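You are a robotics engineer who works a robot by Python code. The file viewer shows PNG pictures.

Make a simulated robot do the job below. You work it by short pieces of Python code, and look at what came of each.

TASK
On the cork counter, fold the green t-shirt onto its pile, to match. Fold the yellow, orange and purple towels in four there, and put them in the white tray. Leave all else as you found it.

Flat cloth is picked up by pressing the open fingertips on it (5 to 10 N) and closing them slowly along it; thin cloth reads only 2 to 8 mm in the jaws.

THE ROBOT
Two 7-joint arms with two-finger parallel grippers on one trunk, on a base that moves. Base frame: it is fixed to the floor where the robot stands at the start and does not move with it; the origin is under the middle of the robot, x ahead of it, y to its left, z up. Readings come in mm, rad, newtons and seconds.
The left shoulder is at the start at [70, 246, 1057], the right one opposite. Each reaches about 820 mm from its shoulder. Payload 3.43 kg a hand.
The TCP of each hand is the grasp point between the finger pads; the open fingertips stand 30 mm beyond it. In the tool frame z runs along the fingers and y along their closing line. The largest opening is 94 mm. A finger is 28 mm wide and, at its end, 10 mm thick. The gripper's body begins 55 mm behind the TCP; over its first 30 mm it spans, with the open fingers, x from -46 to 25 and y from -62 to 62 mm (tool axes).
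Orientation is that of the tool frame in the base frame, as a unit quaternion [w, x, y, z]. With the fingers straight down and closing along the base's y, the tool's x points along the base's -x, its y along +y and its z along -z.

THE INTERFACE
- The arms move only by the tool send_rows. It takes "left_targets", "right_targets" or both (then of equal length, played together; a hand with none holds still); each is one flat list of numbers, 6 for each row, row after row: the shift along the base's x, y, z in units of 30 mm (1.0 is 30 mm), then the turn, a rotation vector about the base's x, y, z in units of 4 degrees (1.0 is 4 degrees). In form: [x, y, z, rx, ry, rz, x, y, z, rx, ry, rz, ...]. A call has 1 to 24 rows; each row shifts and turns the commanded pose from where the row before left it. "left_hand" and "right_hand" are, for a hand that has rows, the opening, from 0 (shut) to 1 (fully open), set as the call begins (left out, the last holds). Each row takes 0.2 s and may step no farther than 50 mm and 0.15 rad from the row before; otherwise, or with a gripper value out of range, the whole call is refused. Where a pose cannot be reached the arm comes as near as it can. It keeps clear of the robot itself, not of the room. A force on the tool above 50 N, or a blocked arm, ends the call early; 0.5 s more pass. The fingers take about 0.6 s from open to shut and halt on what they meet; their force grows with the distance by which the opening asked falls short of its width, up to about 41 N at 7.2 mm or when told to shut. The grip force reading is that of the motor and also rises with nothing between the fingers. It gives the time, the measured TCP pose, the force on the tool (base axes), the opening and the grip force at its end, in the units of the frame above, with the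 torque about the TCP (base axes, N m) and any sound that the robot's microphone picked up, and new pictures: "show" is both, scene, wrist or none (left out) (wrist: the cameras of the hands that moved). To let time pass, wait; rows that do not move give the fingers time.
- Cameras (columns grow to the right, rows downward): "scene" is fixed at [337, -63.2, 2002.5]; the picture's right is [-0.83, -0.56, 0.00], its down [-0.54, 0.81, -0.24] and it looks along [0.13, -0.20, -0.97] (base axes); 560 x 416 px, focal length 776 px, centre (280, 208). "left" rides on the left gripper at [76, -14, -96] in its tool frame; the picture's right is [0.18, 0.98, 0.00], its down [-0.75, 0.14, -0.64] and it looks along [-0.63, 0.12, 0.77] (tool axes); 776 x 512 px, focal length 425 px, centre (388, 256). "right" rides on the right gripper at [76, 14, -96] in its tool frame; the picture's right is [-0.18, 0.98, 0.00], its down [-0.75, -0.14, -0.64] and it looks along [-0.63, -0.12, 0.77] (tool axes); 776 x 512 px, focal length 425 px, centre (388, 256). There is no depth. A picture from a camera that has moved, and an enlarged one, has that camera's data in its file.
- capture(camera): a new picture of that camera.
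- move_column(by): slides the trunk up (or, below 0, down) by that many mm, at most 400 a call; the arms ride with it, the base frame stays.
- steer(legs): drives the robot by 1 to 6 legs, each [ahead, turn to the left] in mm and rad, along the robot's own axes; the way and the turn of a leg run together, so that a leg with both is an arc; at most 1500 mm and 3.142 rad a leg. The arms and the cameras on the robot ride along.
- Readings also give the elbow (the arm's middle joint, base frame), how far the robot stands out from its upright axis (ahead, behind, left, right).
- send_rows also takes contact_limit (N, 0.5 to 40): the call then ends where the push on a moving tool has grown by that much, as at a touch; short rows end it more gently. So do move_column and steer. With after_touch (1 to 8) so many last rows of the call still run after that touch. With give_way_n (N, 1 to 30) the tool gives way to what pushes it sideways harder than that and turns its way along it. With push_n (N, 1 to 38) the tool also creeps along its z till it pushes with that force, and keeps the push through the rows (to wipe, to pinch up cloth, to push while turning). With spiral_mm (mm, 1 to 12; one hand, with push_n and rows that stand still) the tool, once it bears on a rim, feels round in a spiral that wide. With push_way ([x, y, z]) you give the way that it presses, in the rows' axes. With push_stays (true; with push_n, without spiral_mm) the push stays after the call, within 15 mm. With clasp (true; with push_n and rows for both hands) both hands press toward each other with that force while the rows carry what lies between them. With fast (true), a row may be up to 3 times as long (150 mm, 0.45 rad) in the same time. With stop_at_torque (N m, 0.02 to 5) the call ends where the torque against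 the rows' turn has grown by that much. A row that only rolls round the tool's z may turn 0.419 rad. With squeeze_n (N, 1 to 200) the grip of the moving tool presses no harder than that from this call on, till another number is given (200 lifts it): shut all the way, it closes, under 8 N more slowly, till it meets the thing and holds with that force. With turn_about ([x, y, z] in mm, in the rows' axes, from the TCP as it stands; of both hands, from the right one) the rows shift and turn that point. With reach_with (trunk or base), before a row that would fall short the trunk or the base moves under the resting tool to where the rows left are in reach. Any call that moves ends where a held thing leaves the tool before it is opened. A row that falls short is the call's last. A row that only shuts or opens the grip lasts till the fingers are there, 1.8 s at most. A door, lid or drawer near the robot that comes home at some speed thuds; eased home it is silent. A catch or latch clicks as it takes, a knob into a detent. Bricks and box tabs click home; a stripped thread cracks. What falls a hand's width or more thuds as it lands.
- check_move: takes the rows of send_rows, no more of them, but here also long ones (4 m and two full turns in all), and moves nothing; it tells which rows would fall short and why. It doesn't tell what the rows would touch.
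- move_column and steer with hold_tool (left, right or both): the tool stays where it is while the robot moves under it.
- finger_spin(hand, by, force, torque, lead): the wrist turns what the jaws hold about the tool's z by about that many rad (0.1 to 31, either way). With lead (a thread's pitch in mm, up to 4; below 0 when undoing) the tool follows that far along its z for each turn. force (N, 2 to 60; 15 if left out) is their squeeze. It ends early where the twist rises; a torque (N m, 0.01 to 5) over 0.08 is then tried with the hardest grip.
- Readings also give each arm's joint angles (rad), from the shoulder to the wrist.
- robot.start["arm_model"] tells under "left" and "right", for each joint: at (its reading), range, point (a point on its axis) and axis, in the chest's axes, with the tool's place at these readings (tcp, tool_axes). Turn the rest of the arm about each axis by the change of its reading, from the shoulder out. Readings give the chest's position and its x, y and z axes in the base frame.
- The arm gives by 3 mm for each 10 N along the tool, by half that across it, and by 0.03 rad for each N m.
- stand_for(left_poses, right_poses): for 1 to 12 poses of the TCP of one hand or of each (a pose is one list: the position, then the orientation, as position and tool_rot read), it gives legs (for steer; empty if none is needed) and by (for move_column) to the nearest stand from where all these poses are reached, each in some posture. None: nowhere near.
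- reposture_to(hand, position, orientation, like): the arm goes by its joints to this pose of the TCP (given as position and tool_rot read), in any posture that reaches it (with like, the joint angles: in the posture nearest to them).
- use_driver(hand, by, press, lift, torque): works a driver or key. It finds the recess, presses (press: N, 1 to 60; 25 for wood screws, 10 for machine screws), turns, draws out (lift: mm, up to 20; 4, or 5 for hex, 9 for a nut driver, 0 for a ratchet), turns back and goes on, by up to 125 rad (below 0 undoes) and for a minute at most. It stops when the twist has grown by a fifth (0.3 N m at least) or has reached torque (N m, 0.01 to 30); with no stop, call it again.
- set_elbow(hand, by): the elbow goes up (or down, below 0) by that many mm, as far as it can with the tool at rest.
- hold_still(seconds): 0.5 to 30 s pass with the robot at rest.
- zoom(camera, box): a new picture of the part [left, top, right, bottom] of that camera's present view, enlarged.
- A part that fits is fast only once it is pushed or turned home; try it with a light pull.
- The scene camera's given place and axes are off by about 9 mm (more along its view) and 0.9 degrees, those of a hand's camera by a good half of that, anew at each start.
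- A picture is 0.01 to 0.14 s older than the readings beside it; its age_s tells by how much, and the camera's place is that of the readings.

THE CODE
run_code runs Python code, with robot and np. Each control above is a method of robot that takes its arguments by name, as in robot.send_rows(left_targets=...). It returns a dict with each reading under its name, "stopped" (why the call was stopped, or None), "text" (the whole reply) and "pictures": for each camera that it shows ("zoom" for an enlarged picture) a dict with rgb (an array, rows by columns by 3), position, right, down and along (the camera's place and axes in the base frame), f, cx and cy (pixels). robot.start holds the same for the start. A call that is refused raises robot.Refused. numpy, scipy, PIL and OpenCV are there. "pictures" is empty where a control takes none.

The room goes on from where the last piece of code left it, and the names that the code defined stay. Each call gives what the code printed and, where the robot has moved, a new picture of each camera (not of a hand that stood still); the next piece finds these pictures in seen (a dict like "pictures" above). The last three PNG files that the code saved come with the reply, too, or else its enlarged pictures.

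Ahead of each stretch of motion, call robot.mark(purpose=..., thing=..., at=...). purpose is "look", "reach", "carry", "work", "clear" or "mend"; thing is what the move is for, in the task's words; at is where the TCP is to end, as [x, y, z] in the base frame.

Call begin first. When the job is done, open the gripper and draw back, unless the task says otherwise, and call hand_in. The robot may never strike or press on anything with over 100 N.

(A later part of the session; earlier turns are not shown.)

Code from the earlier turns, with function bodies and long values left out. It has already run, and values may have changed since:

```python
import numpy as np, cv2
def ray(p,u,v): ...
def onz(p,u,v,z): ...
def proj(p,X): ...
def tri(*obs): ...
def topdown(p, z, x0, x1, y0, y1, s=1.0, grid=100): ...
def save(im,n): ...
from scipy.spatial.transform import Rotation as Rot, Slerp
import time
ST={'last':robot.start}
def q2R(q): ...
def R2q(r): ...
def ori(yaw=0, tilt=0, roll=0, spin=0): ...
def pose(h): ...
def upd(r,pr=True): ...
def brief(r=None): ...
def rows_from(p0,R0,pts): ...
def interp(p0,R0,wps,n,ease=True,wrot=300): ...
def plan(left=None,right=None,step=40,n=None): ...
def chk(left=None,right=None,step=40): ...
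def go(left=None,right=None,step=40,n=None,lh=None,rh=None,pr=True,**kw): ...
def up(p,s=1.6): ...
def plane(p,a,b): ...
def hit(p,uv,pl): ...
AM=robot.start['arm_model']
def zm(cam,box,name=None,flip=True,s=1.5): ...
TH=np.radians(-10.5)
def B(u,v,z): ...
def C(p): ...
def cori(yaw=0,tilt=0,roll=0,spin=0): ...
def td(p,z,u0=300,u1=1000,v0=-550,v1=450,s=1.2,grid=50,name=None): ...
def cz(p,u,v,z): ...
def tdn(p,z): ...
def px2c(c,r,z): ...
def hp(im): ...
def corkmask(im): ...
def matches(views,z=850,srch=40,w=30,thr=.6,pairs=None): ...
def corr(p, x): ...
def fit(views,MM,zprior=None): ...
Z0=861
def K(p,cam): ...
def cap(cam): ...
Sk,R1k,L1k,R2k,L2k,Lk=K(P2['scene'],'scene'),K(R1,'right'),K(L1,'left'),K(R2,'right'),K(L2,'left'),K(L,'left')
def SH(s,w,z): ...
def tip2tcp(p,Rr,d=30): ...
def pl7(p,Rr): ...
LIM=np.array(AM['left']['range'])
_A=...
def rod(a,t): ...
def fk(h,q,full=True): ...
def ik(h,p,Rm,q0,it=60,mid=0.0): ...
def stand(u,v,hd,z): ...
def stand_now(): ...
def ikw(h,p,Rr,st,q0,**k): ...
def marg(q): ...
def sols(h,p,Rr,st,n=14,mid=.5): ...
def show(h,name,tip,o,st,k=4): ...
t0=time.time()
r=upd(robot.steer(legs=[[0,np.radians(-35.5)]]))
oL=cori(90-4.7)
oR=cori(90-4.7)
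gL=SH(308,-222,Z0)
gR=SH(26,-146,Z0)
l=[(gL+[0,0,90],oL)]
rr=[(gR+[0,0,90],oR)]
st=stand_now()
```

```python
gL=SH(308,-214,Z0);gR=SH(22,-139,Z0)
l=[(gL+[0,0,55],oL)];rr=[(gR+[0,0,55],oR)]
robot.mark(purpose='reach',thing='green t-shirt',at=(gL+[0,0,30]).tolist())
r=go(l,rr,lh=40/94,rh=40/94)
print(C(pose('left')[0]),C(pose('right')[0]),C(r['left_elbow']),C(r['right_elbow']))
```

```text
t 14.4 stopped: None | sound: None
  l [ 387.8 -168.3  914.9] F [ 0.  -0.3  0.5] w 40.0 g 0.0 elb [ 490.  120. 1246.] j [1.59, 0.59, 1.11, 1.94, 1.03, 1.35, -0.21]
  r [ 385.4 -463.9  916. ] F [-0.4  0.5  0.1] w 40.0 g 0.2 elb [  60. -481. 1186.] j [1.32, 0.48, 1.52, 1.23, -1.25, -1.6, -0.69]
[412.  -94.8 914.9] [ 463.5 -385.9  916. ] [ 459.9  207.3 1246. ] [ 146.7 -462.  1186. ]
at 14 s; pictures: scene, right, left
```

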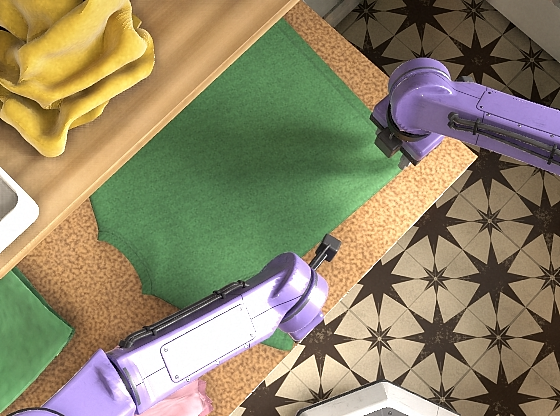

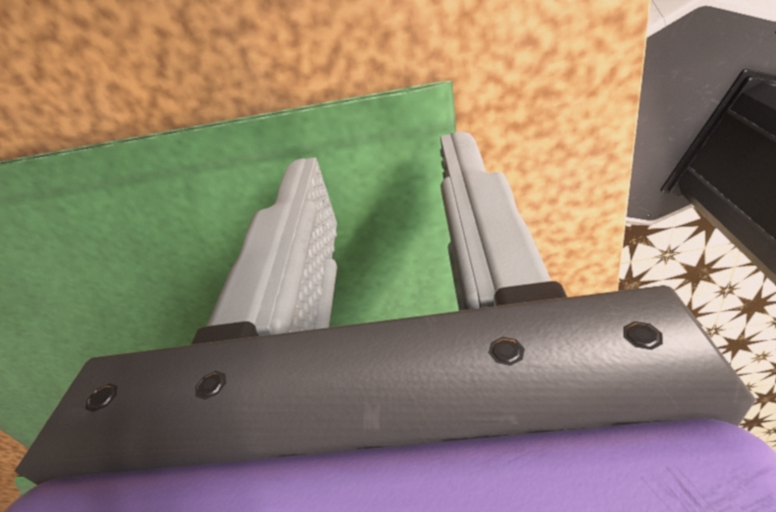

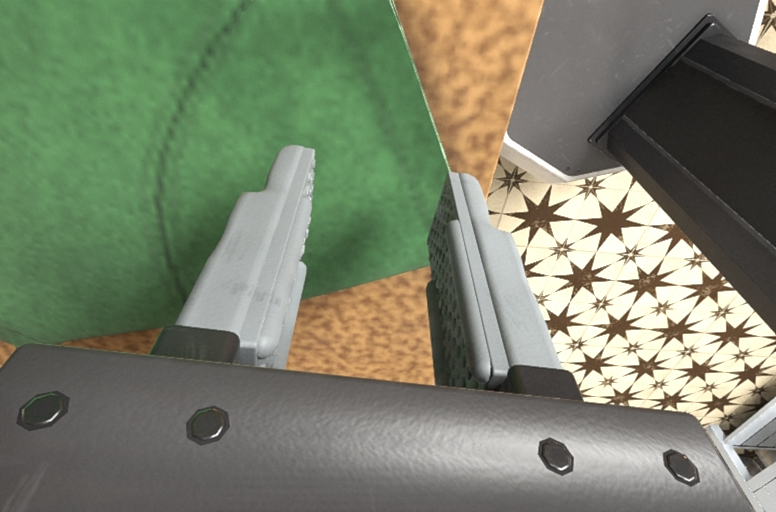

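```python
def foot(p,tip,Rr,w,im=None,col=(255,0,0)):
    im=np.ascontiguousarray(p['rgb']).copy() if im is None else im
    for sg in (-1,1):
        pts=[proj(p,np.array(tip)+Rr.apply([x,sg*y,0])) for x,y in ((-14,w/2),(14,w/2),(14,w/2+10),(-14,w/2+10))]
        cv2.polylines(im,[np.round(pts).astype(np.int32)],True,col,1,cv2.LINE_AA)
    return im
ims=[]
for h in ('left','right'):
    p=K(seen[h],h);t,Rr=pose(h)
    im=foot(p,[t[0],t[1],Z0+2],Rr,40);im=foot(p,t+Rr.apply([0,0,30]),Rr,40,im,(0,0,255));ims.append(im)
save(cv2.resize(np.vstack([i[:330,150:650] for i in ims]),None,fx=1.8,fy=1.8,interpolation=cv2.INTER_CUBIC),'a.png')
p=K(seen['right'],'right');print('hem corner by right cam',cz(p,452,80,Z0+3))
print(C(tri((p,452,80),(Sk,414.3,159))[0]))
```

```text
hem corner by right cam [ 433.4 -407.3  864. ]
[ 434.5 -405.9  860.6]
at 14 s; pictures: a.png
```

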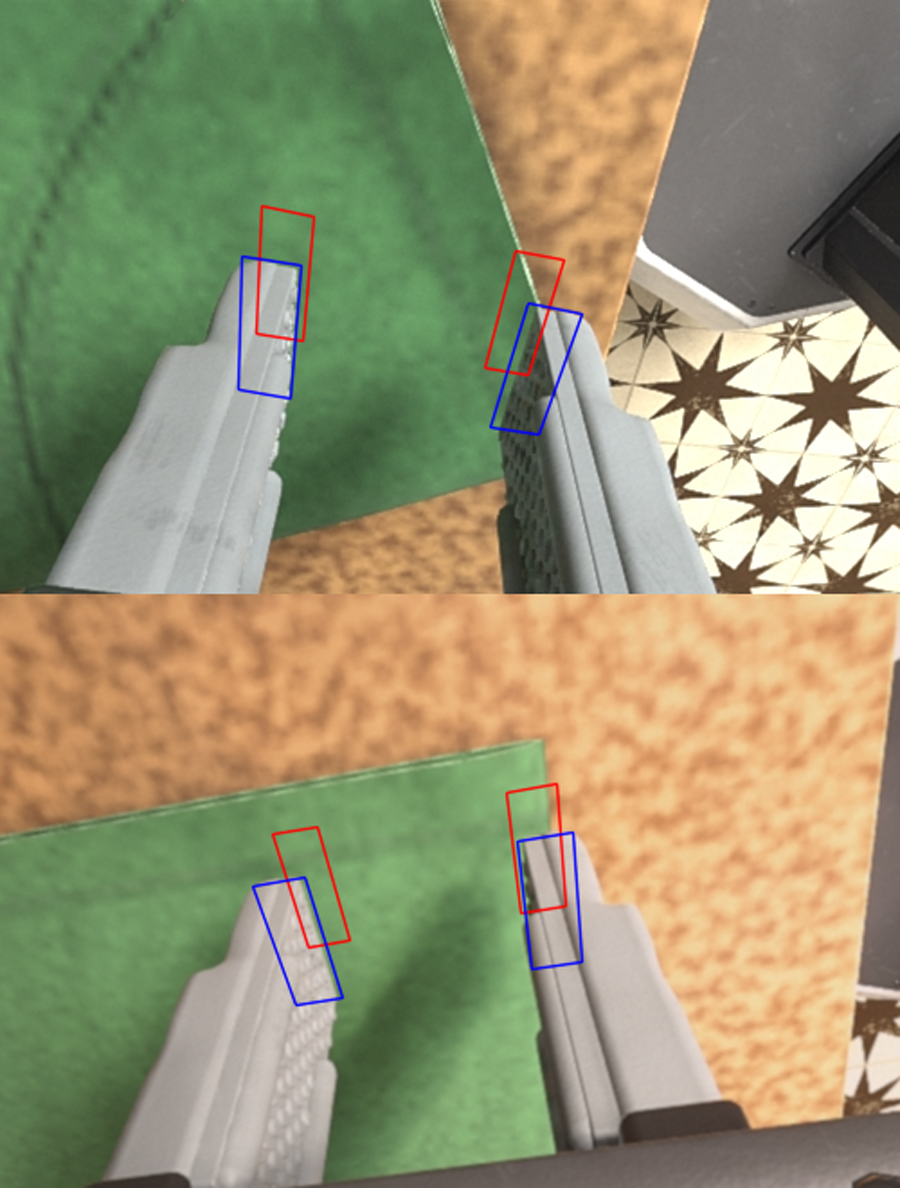

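```python
def still(hands,n=3,pr=True,**kw):
    a={h+'_targets':[0.0]*(6*n) for h in hands}
    r=robot.send_rows(**a,**kw);return upd(r,pr)
r=go([(gL+[0,0,37],oL)],[(gR+[0,0,37],oR)],n=2)
r=still(['left','right'],5,push_n=7)
print(r['text'])
```

```text
t 15.3 stopped: None | sound: None
  l [ 388.4 -168.3  898. ] F [ 0.1 -0.3 -0.1] w 40.0 g 0.1 elb [ 489.  115. 1238.] j [1.56, 0.57, 1.1, 1.91, 1.01, 1.33, -0.2]
  r [ 385.8 -464.   897.8] F [-0.1  0.8  0.4] w 40.0 g 0.0 elb [  62. -478. 1179.] j [1.3, 0.46, 1.5, 1.2, -1.27, -1.56, -0.72]
t 16.4 stopped: None | sound: None
  l [ 388.3 -168.6  892.7] F [1.5 0.6 7.2] w 40.0 g 0.0 elb [ 488.  113. 1234.] j [1.55, 0.56, 1.09, 1.9, 1.01, 1.32, -0.2]
  r [ 385.9 -464.   892.5] F [-1.1 -0.9  7.1] w 39.9 g 0.2 elb [  64. -476. 1177.] j [1.29, 0.46, 1.5, 1.18, -1.28, -1.54, -0.73]
time_s: 16.4
left_position: [388.3, -168.6, 892.7]
left_tool_rot: [0.002, -0.606, 0.795, -0.002]
left_contact_force: [1.5, 0.6, 7.2]
left_mean force: [0.4, -0.02, 1.95]
left_ft_torque: [0.08, 0.16, -0.02]
left_width: 40.0
left_gripper_force: 0.0
left_joint angles: [1.546, 0.564, 1.093, 1.895, 1.007, 1.318, -0.197]
left_elbow: [488.0, 113.0, 1234.0]
right_position: [385.9, -464.0, 892.5]
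right_tool_rot: [0.002, -0.608, 0.794, -0.002]
right_contact_force: [-1.1, -0.9, 7.1]
right_mean force: [-0.47, 0.12, 2.85]
right_ft_torque: [-0.12, -0.07, 0.01]
right_width: 39.9
right_gripper_force: 0.2
right_joint angles: [1.292, 0.456, 1.499, 1.18, -1.285, -1.538, -0.73]
right_elbow: [64.0, -476.0, 1177.0]
left joints allow a turn about the tool's z of: [2.967, -4.538]
right joints allow a turn about the tool's z of: [3.84, -2.269]
trunk travel left (down, up): [-833.0, 7.0]
robot x, y, heading: [-3.0, 0.6, -0.63]
stands out: [640.0, 270.0, 450.0, 420.0]
chest position: [-1.1, 1.0, 1254.2]
chest axes: [[0.8083, -0.5888, 0.0013], [0.5888, 0.8083, -0.0001], [-0.001, 0.0009, 1.0]]
at 16 s; pictures: scene, right, left
```

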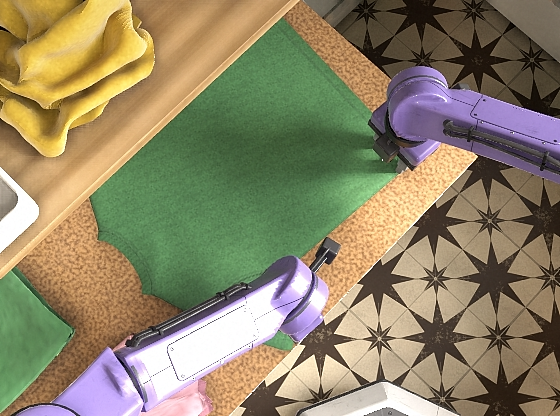

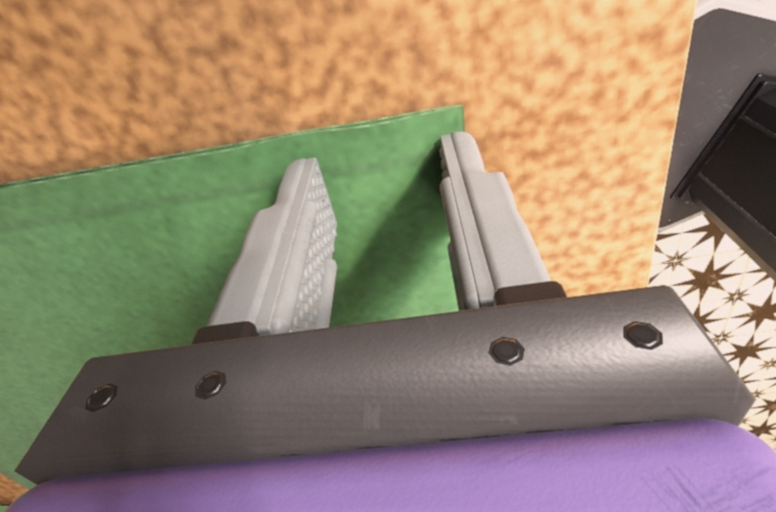

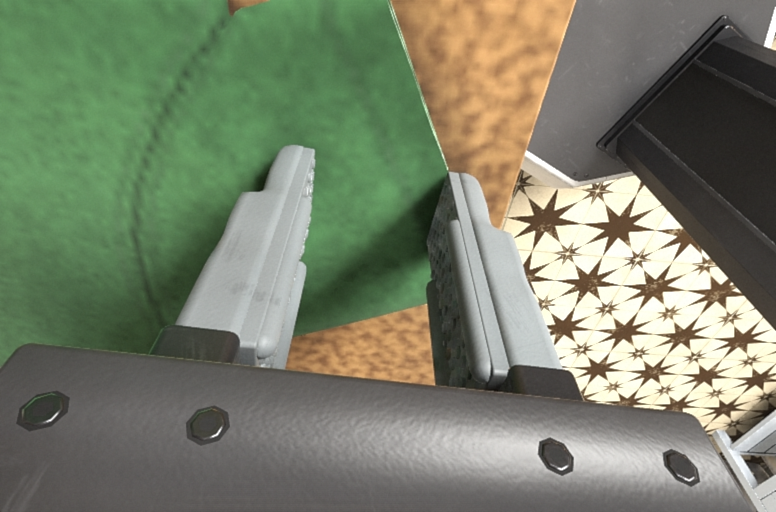

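```python
r=still(['left','right'],6,push_n=7,left_hand=0,right_hand=0,squeeze_n=7.5)
```

```text
t 20.4 stopped: None | sound: None
  l [ 388.  -168.4  892.6] F [0.4 0.8 7. ] w 2.4 g 19.4 elb [ 489.  113. 1234.] j [1.55, 0.56, 1.09, 1.9, 1.01, 1.32, -0.19]
  r [ 385.7 -463.2  892.7] F [-0.1 -0.7  6.6] w 3.9 g 15.3 elb [  65. -476. 1179.] j [1.3, 0.45, 1.48, 1.18, -1.28, -1.54, -0.72]
at 20 s; pictures: scene, right, left
```

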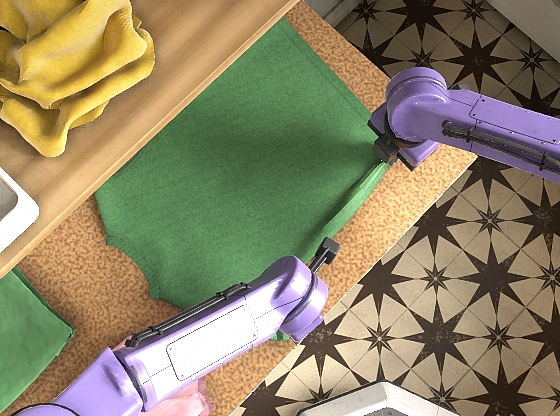

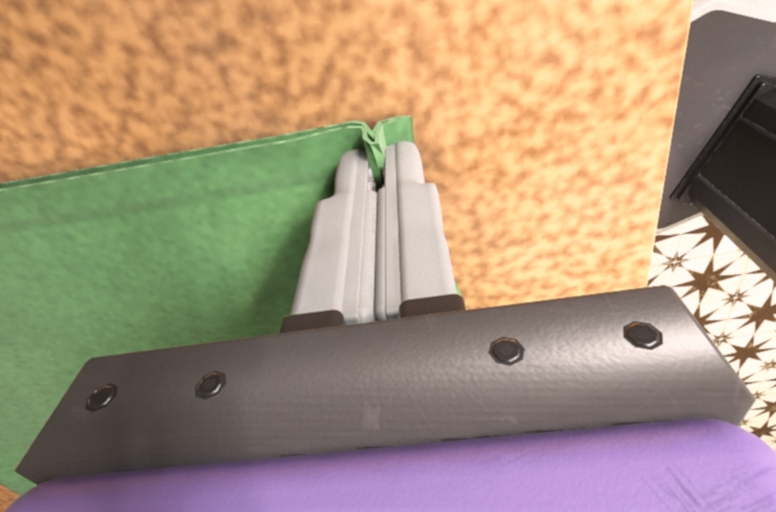

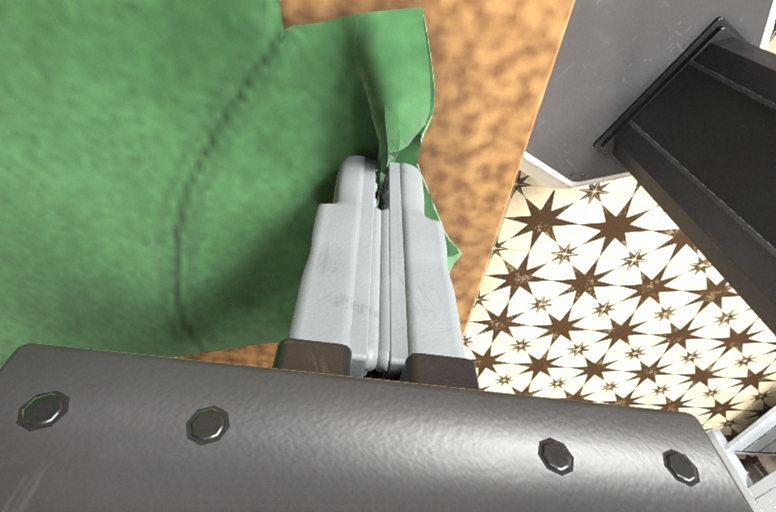

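```python
zm('left',[310,60,500,290],'a.png',flip=False);zm('right',[320,95,440,200],'b.png',flip=False);
```

```text
at 20 s; pictures: a.png, b.png
```

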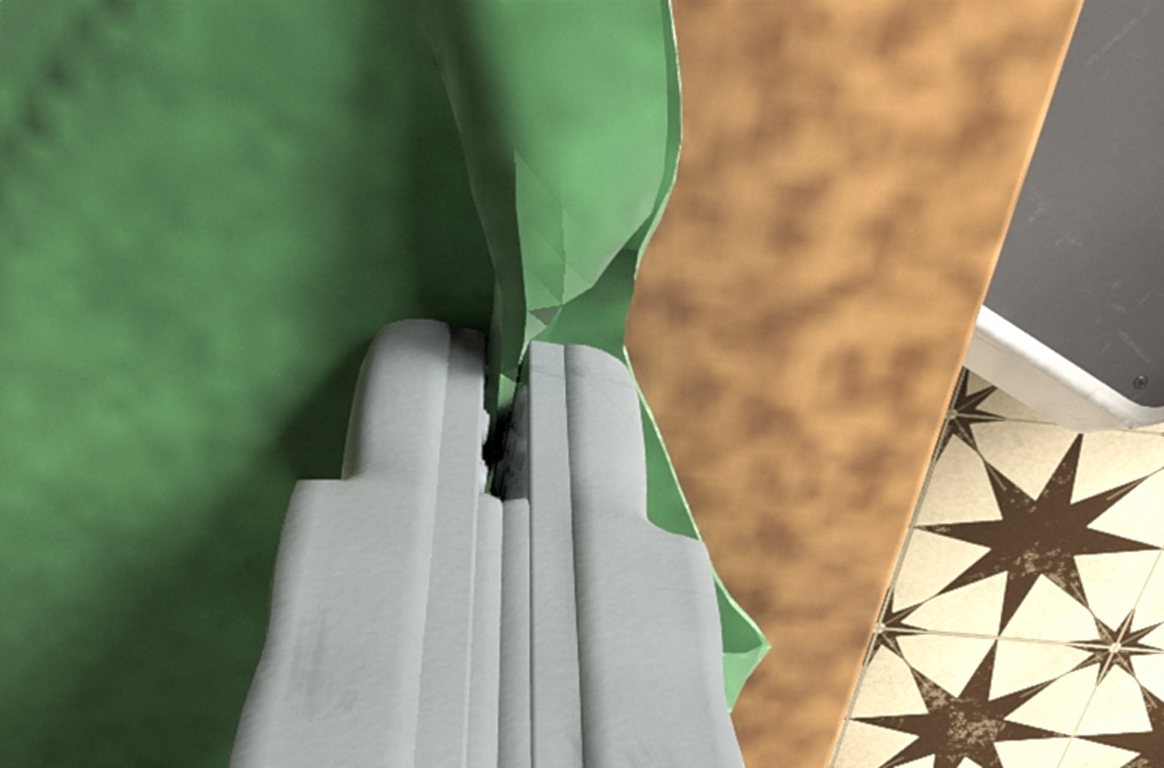

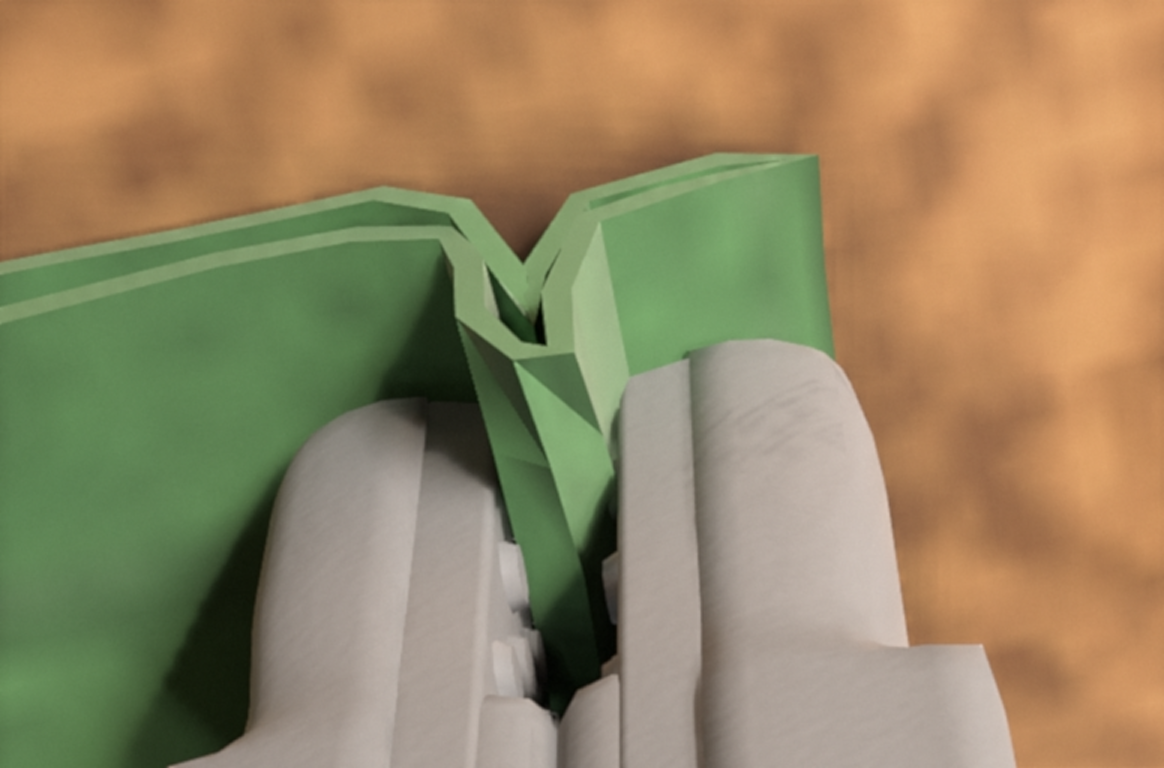

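```python
ZT=891  # TCP height with fingertips on the bare counter
o9=cori(90)
pL=C(pose('left')[0]);pR=C(pose('right')[0])
robot.mark(purpose='work',thing='green t-shirt',at=B(289,-111,ZT+28).tolist())
r=go([(B(pL[0]-15,pL[1]-2,ZT+22),oL),(B(289,-111,ZT+28),o9)],[(B(pR[0]-12,pR[1]-1,ZT+20),oR),(B(364,-397,ZT+25),o9)],step=20,lh=0,rh=0,squeeze_n=200)
```

```text
t 22.5 stopped: None | sound: None
  l [ 264.2 -161.8  915.8] F [ 0.8 -0.1  0.2] w 2.4 g 19.0 elb [ 477.    66.  1231.1] j [1.54, 0.4, 1.14, 2.13, 0.88, 1.44, 0.25]
  r [ 285.5 -457.9  912.7] F [0.3 0.4 0.1] w 3.8 g 14.9 elb [ -30. -520. 1199.] j [1.34, 0.82, 1.44, 1.7, -1.31, -1.55, -0.64]
at 23 s; pictures: scene, right, left
```

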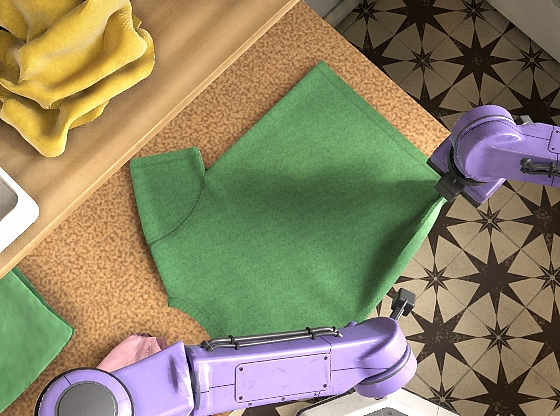

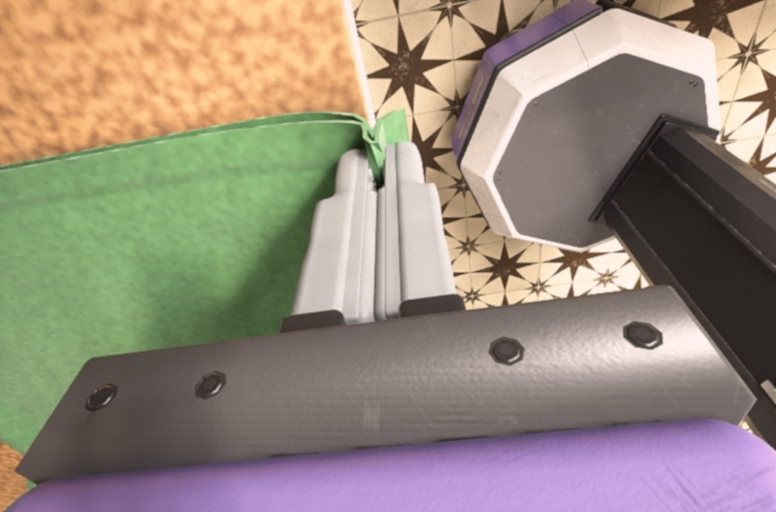

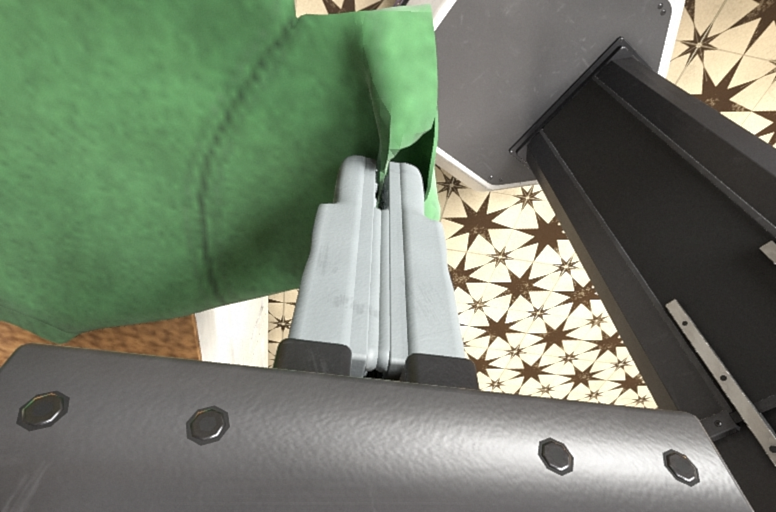

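```python
Sk=K(seen['scene'],'scene');td(Sk,Z0+3,250,800,-520,150,1.7,name='a.png')
zm('left',[150,280,330,390],'b.png')
p=K(seen['left'],'left');print(C(p['position']))
for uv in [(200,315),(268,300),(268,365),(215,310)]:
    o,d=ray(p,*uv);o=C(o);d=C(d);print(uv,'floor',o+d*(-o[2]/d[2]),'u=368',o+d*((368-o[0])/d[0]))
```

```text
[ 298.4 -185.8 1007.4]
(200, 315) floor [ 744.3 1024.8    0. ] u=368 [368.    3.2 850.1]
(268, 300) floor [510.8 905.4   0. ] u=368 [368.  171.9 677.1]
(268, 365) floor [ 509.5 1275.6    0. ] u=368 [368.  296.2 675.2]
(215, 310) floor [690.8 988.9   0. ] u=368 [368.   22.6 828.7]
at 23 s; pictures: a.png, b.png
```

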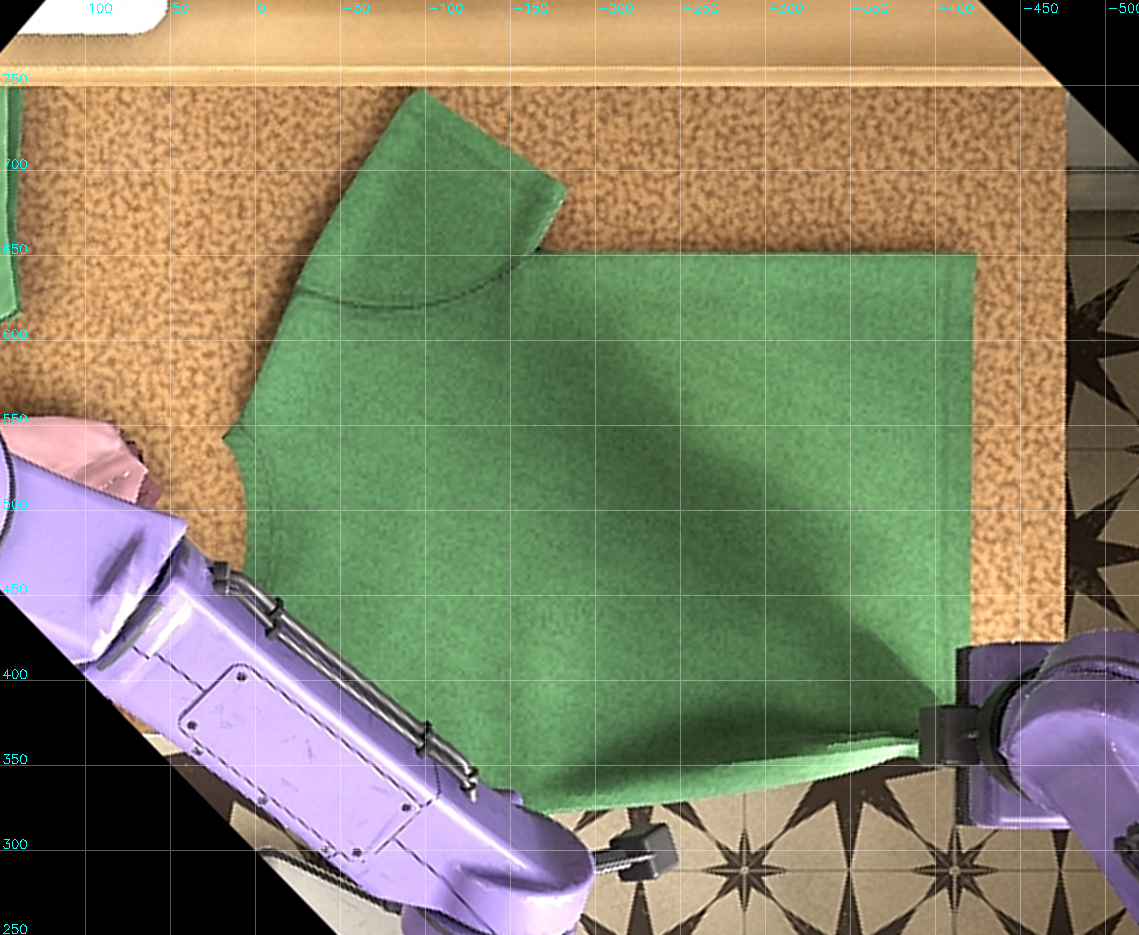

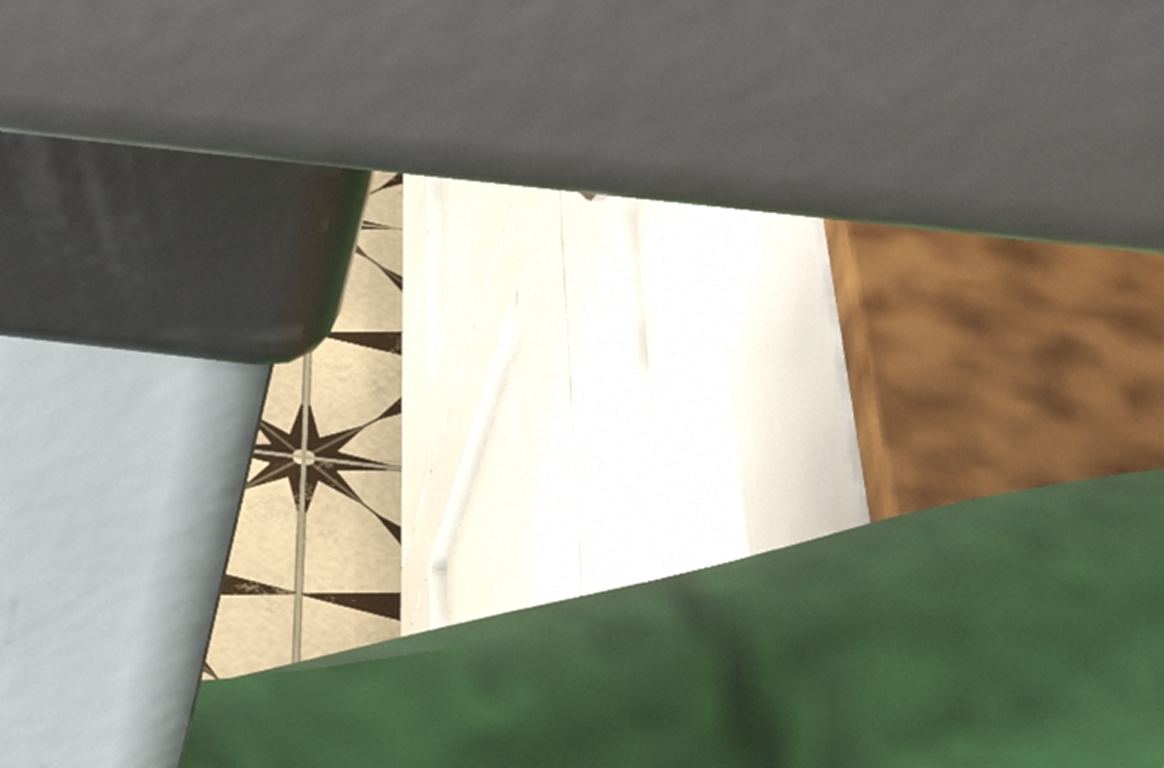

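```python
def T(u,v,z,o): return (tip2tcp(B(u,v,z),o),o)
def tipC(h):
    p,Rr=pose(h);return C(p+Rr.apply([0,0,30]))
def run(left=None,right=None,check=False,lh=None,rh=None,pr=True,**kw):
    # left/right: lists of (tcp,rot), one for each row
    a={h+'_targets':rows_from(*pose(h),w) for h,w in (('left',left),('right',right)) if w is not None}
    n=len(next(iter(a.values())))//6
    if check:
        t=robot.check_move(**{k:v[:144] for k,v in a.items()})['text'];print(n,t);return 'every row is in reach' in t
    k=int(np.ceil(n/24));m=int(np.ceil(n/k))
    for i in range(k):
        b={key:v[i*m*6:(i+1)*m*6] for key,v in a.items()}
        if lh is not None and left is not None: b['left_hand']=lh
        if rh is not None and right is not None: b['right_hand']=rh
        r=robot.send_rows(**b,**kw);upd(r,False)
        if r['stopped']: break
    if pr: brief(r);print('  tips',tipC('left'),tipC('right'))
    return r
print(C(cori(90,0,25).apply([0,0,1]))*100,tipC('left'),tipC('right'))
def arc(p0,p1,H,n):
    out=[]
    for k in range(1,n+1):
        a=np.pi*k/n;f=(1-np.cos(a))/2
        out.append(np.array(p0)*(1-f)+np.array(p1)*f+[0,0,H*np.sin(a)])
    return out
n=14
aL=arc(tipC('left'),[502,-111,Z0+14],72,n);aR=arc(tipC('right'),[427,-397,Z0+12],20,n)
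l=[T(*p,cori(90,0,25*(k+1)/n)) for k,p in enumerate(aL)];rr=[T(*p,cori(90,0,25*(k+1)/n)) for k,p in enumerate(aR)]
run(l,rr,check=True)
```

```text
[-42.3  -0.  -90.6] [ 289.3 -110.9  885.8] [ 364.  -398.2  882.7]
14 every row is in reach
at 23 s; pictures: scene
```

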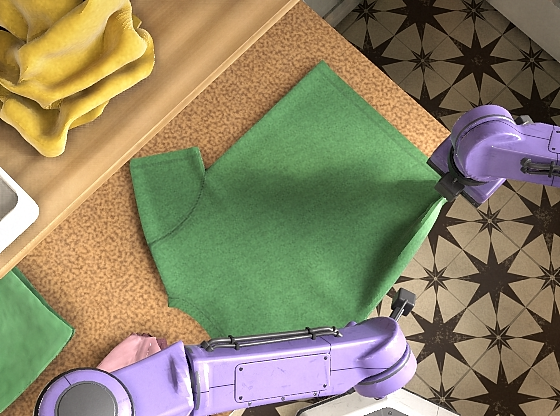

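```python
robot.mark(purpose='work',thing='green t-shirt',at=l[-1][0].tolist())
r=run(l,rr)
Sk=cap('scene');td(Sk,Z0+5,250,800,-520,150,1.7,name='a.png');print(C(r['left_elbow']))
```

```text
t 26.2 stopped: None | sound: None
  l [ 485.3 -202.4  902. ] F [-0.1  0.1  0.2] w 2.4 g 19.2 elb [ 478.   79. 1207.] j [1.44, 0.44, 1.23, 1.18, 1.55, 1.61, -0.98]
  r [ 359.6 -470.1  900.6] F [0.1 1.  0.5] w 3.8 g 14.4 elb [ 126. -423. 1181.] j [1.34, 0.17, 1.36, 0.69, -0.8, -2.06, -0.8]
  tips [ 501.4 -110.6  874.8] [ 426.7 -396.7  873.4]
[ 455.6  164.8 1207. ]
at 26 s; pictures: scene, right, left, a.png
```

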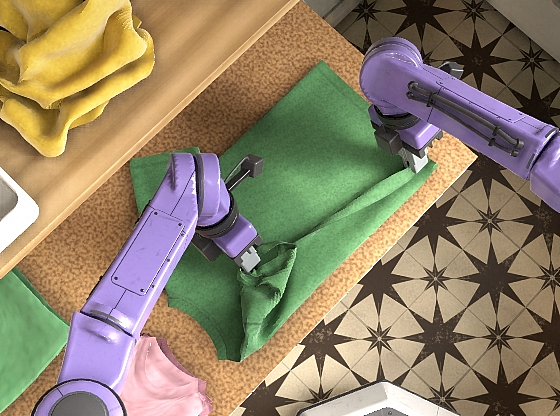

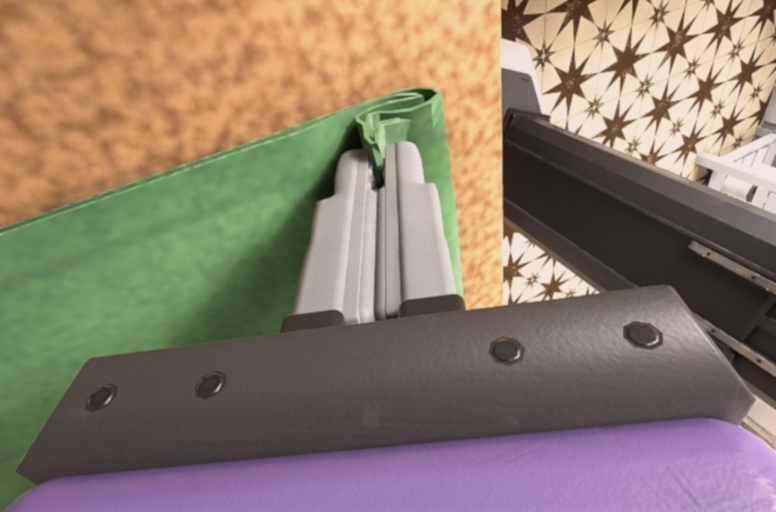

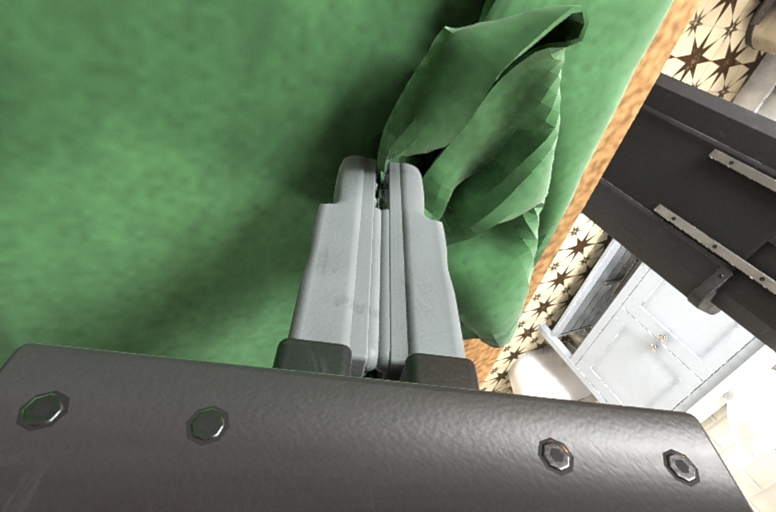

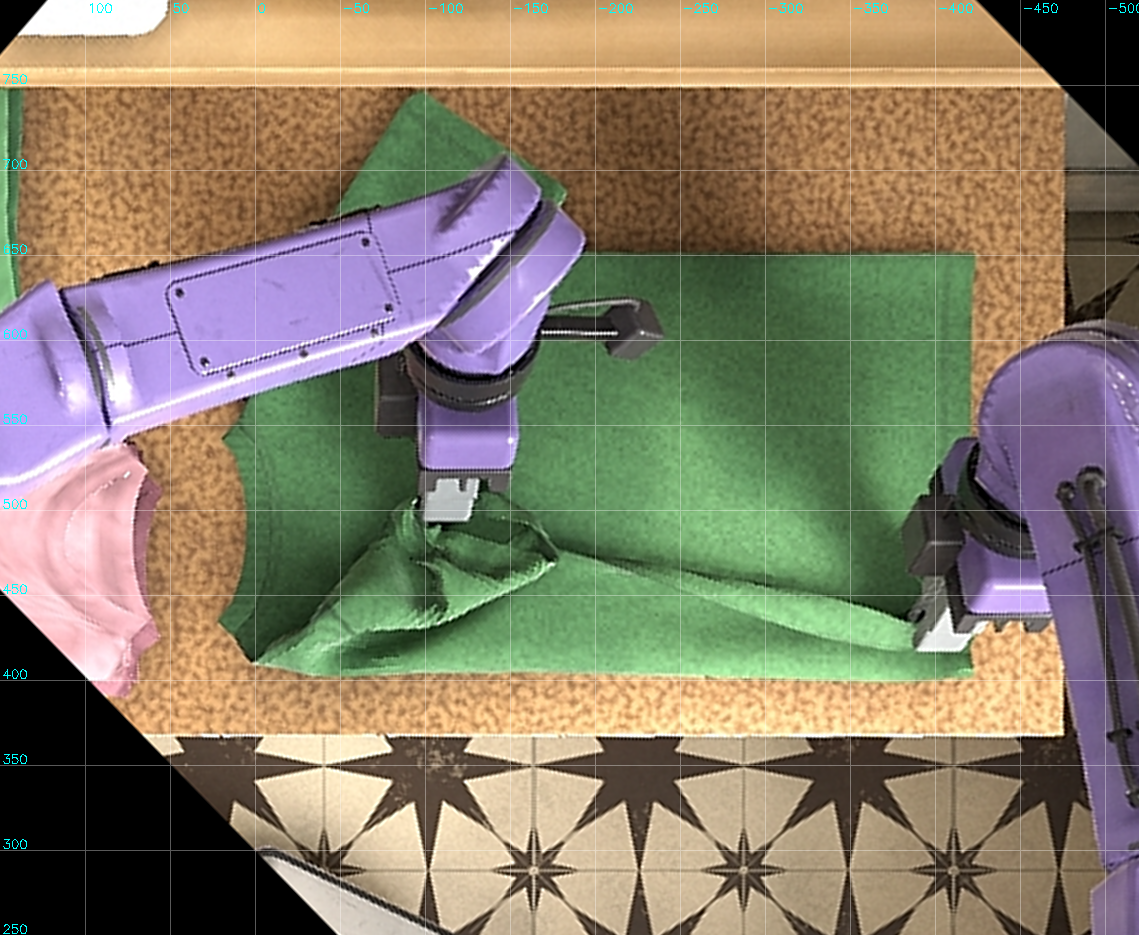

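```python
robot.mark(purpose='clear',thing='green t-shirt',at=B(570,-108,ZT+40).tolist())
l=[T(501,-111,875,cori(90,0,25)),T(503,-111,874,cori(90,0,24))];rr=[T(427,-397,873,cori(90,0,25)),T(429,-397,872,cori(90,0,24))]
for k in range(1,7):
    f=k/6
    l.append(T(503+68*f,-111+6*f,872,cori(90,0,24-18*f)));rr.append(T(429+52*f,-397,870,cori(90,0,24-20*f)))
l+= [T(580,-105,885,cori(90,0,3)),T(584,-105,905,cori(90,0,0))];rr+=[T(488,-397,884,cori(90,0,2)),T(490,-397,905,cori(90,0,0))]
if run(l,rr,check=True):
    r=run(l,rr,lh=18/94,rh=18/94)
    Sk=cap('scene');td(Sk,Z0+5,250,800,-520,150,1.7,name='a.png');print(C(r['left_elbow']))
```

```text
10 every row is in reach
t 28.8 stopped: None | sound: None
  l [ 556.2 -210.2  935.2] F [-0.1 -0.3 -0.2] w 18.4 g 0.1 elb [ 486.   94. 1247.] j [1.59, 0.5, 1.16, 1.33, 1.29, 1.41, -0.72]
  r [ 409.4 -480.   935.1] F [ 0.2  0.4 -0.2] w 17.8 g 0.2 elb [  83.  -469.  1200.9] j [1.39, 0.39, 1.48, 1.06, -1.15, -1.61, -0.85]
  tips [ 585.1 -105.2  905.2] [ 489.9 -397.2  905.1]
[ 460.7  181.  1247. ]
at 29 s; pictures: scene, right, left, a.png
```

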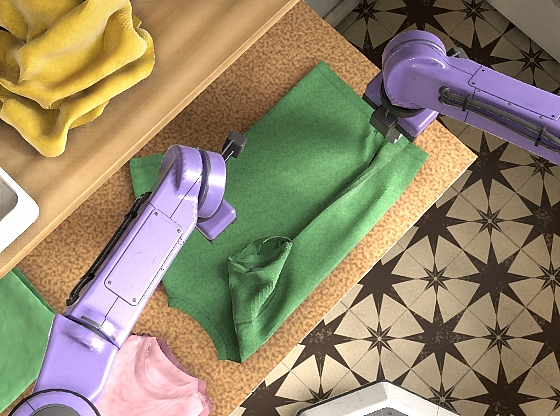

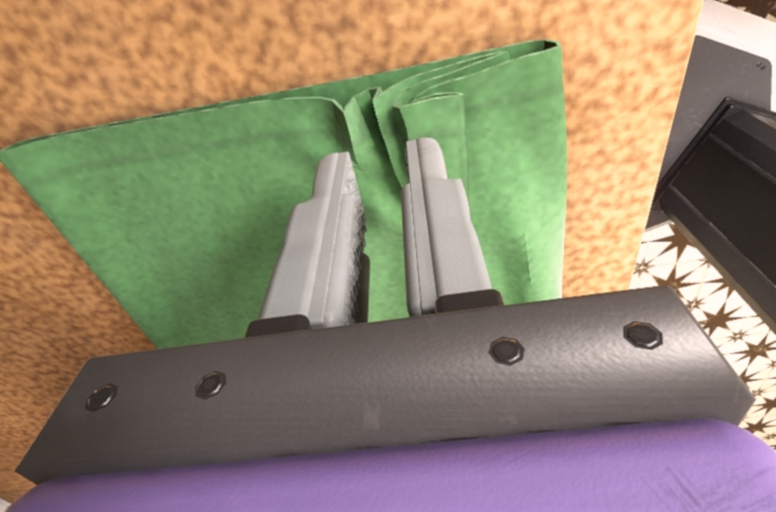

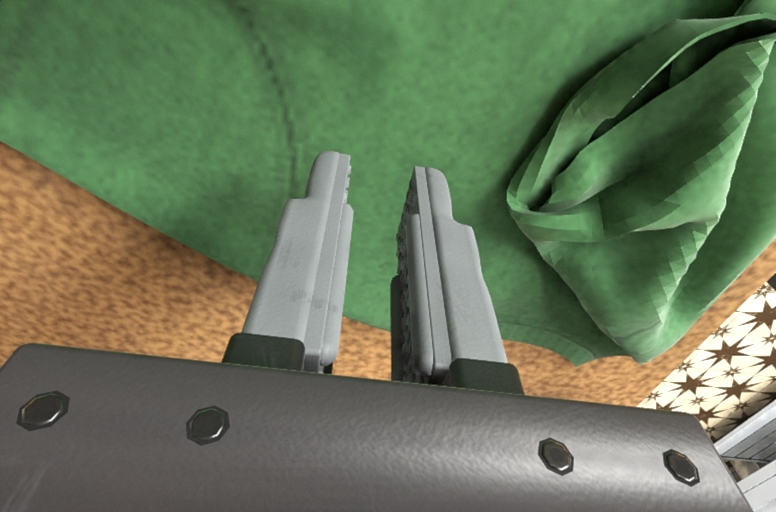

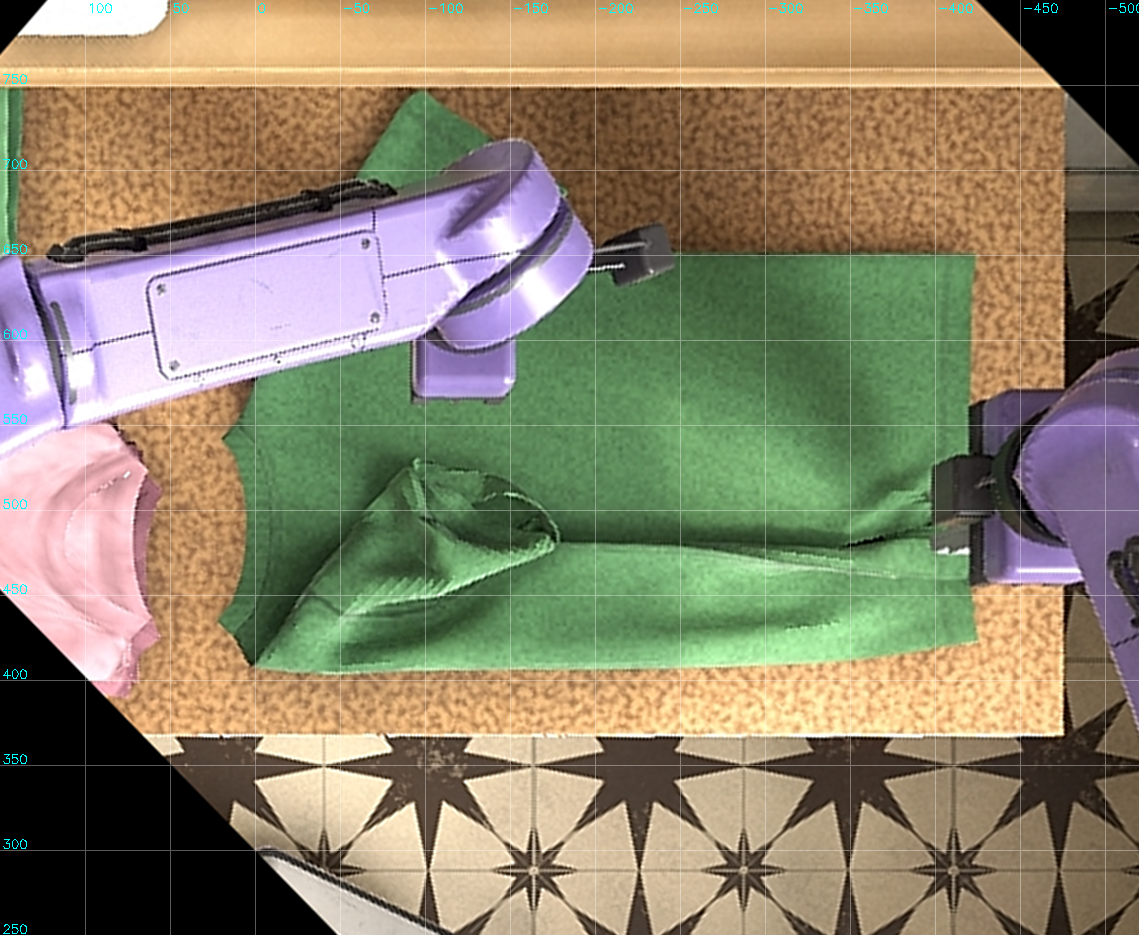

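```python
zm('right',[320,20,590,200],'a.png',flip=False);zm('left',[480,0,776,380],'b.png',flip=False)
Zs=K(robot.zoom(camera='scene',box=[200,210,330,370])['pictures']['zoom'],'scene')
td(Zs,Z0+10,380,600,-220,50,4,grid=25,name='c.png');
```

```text
at 29 s; pictures: a.png, b.png, c.png
```

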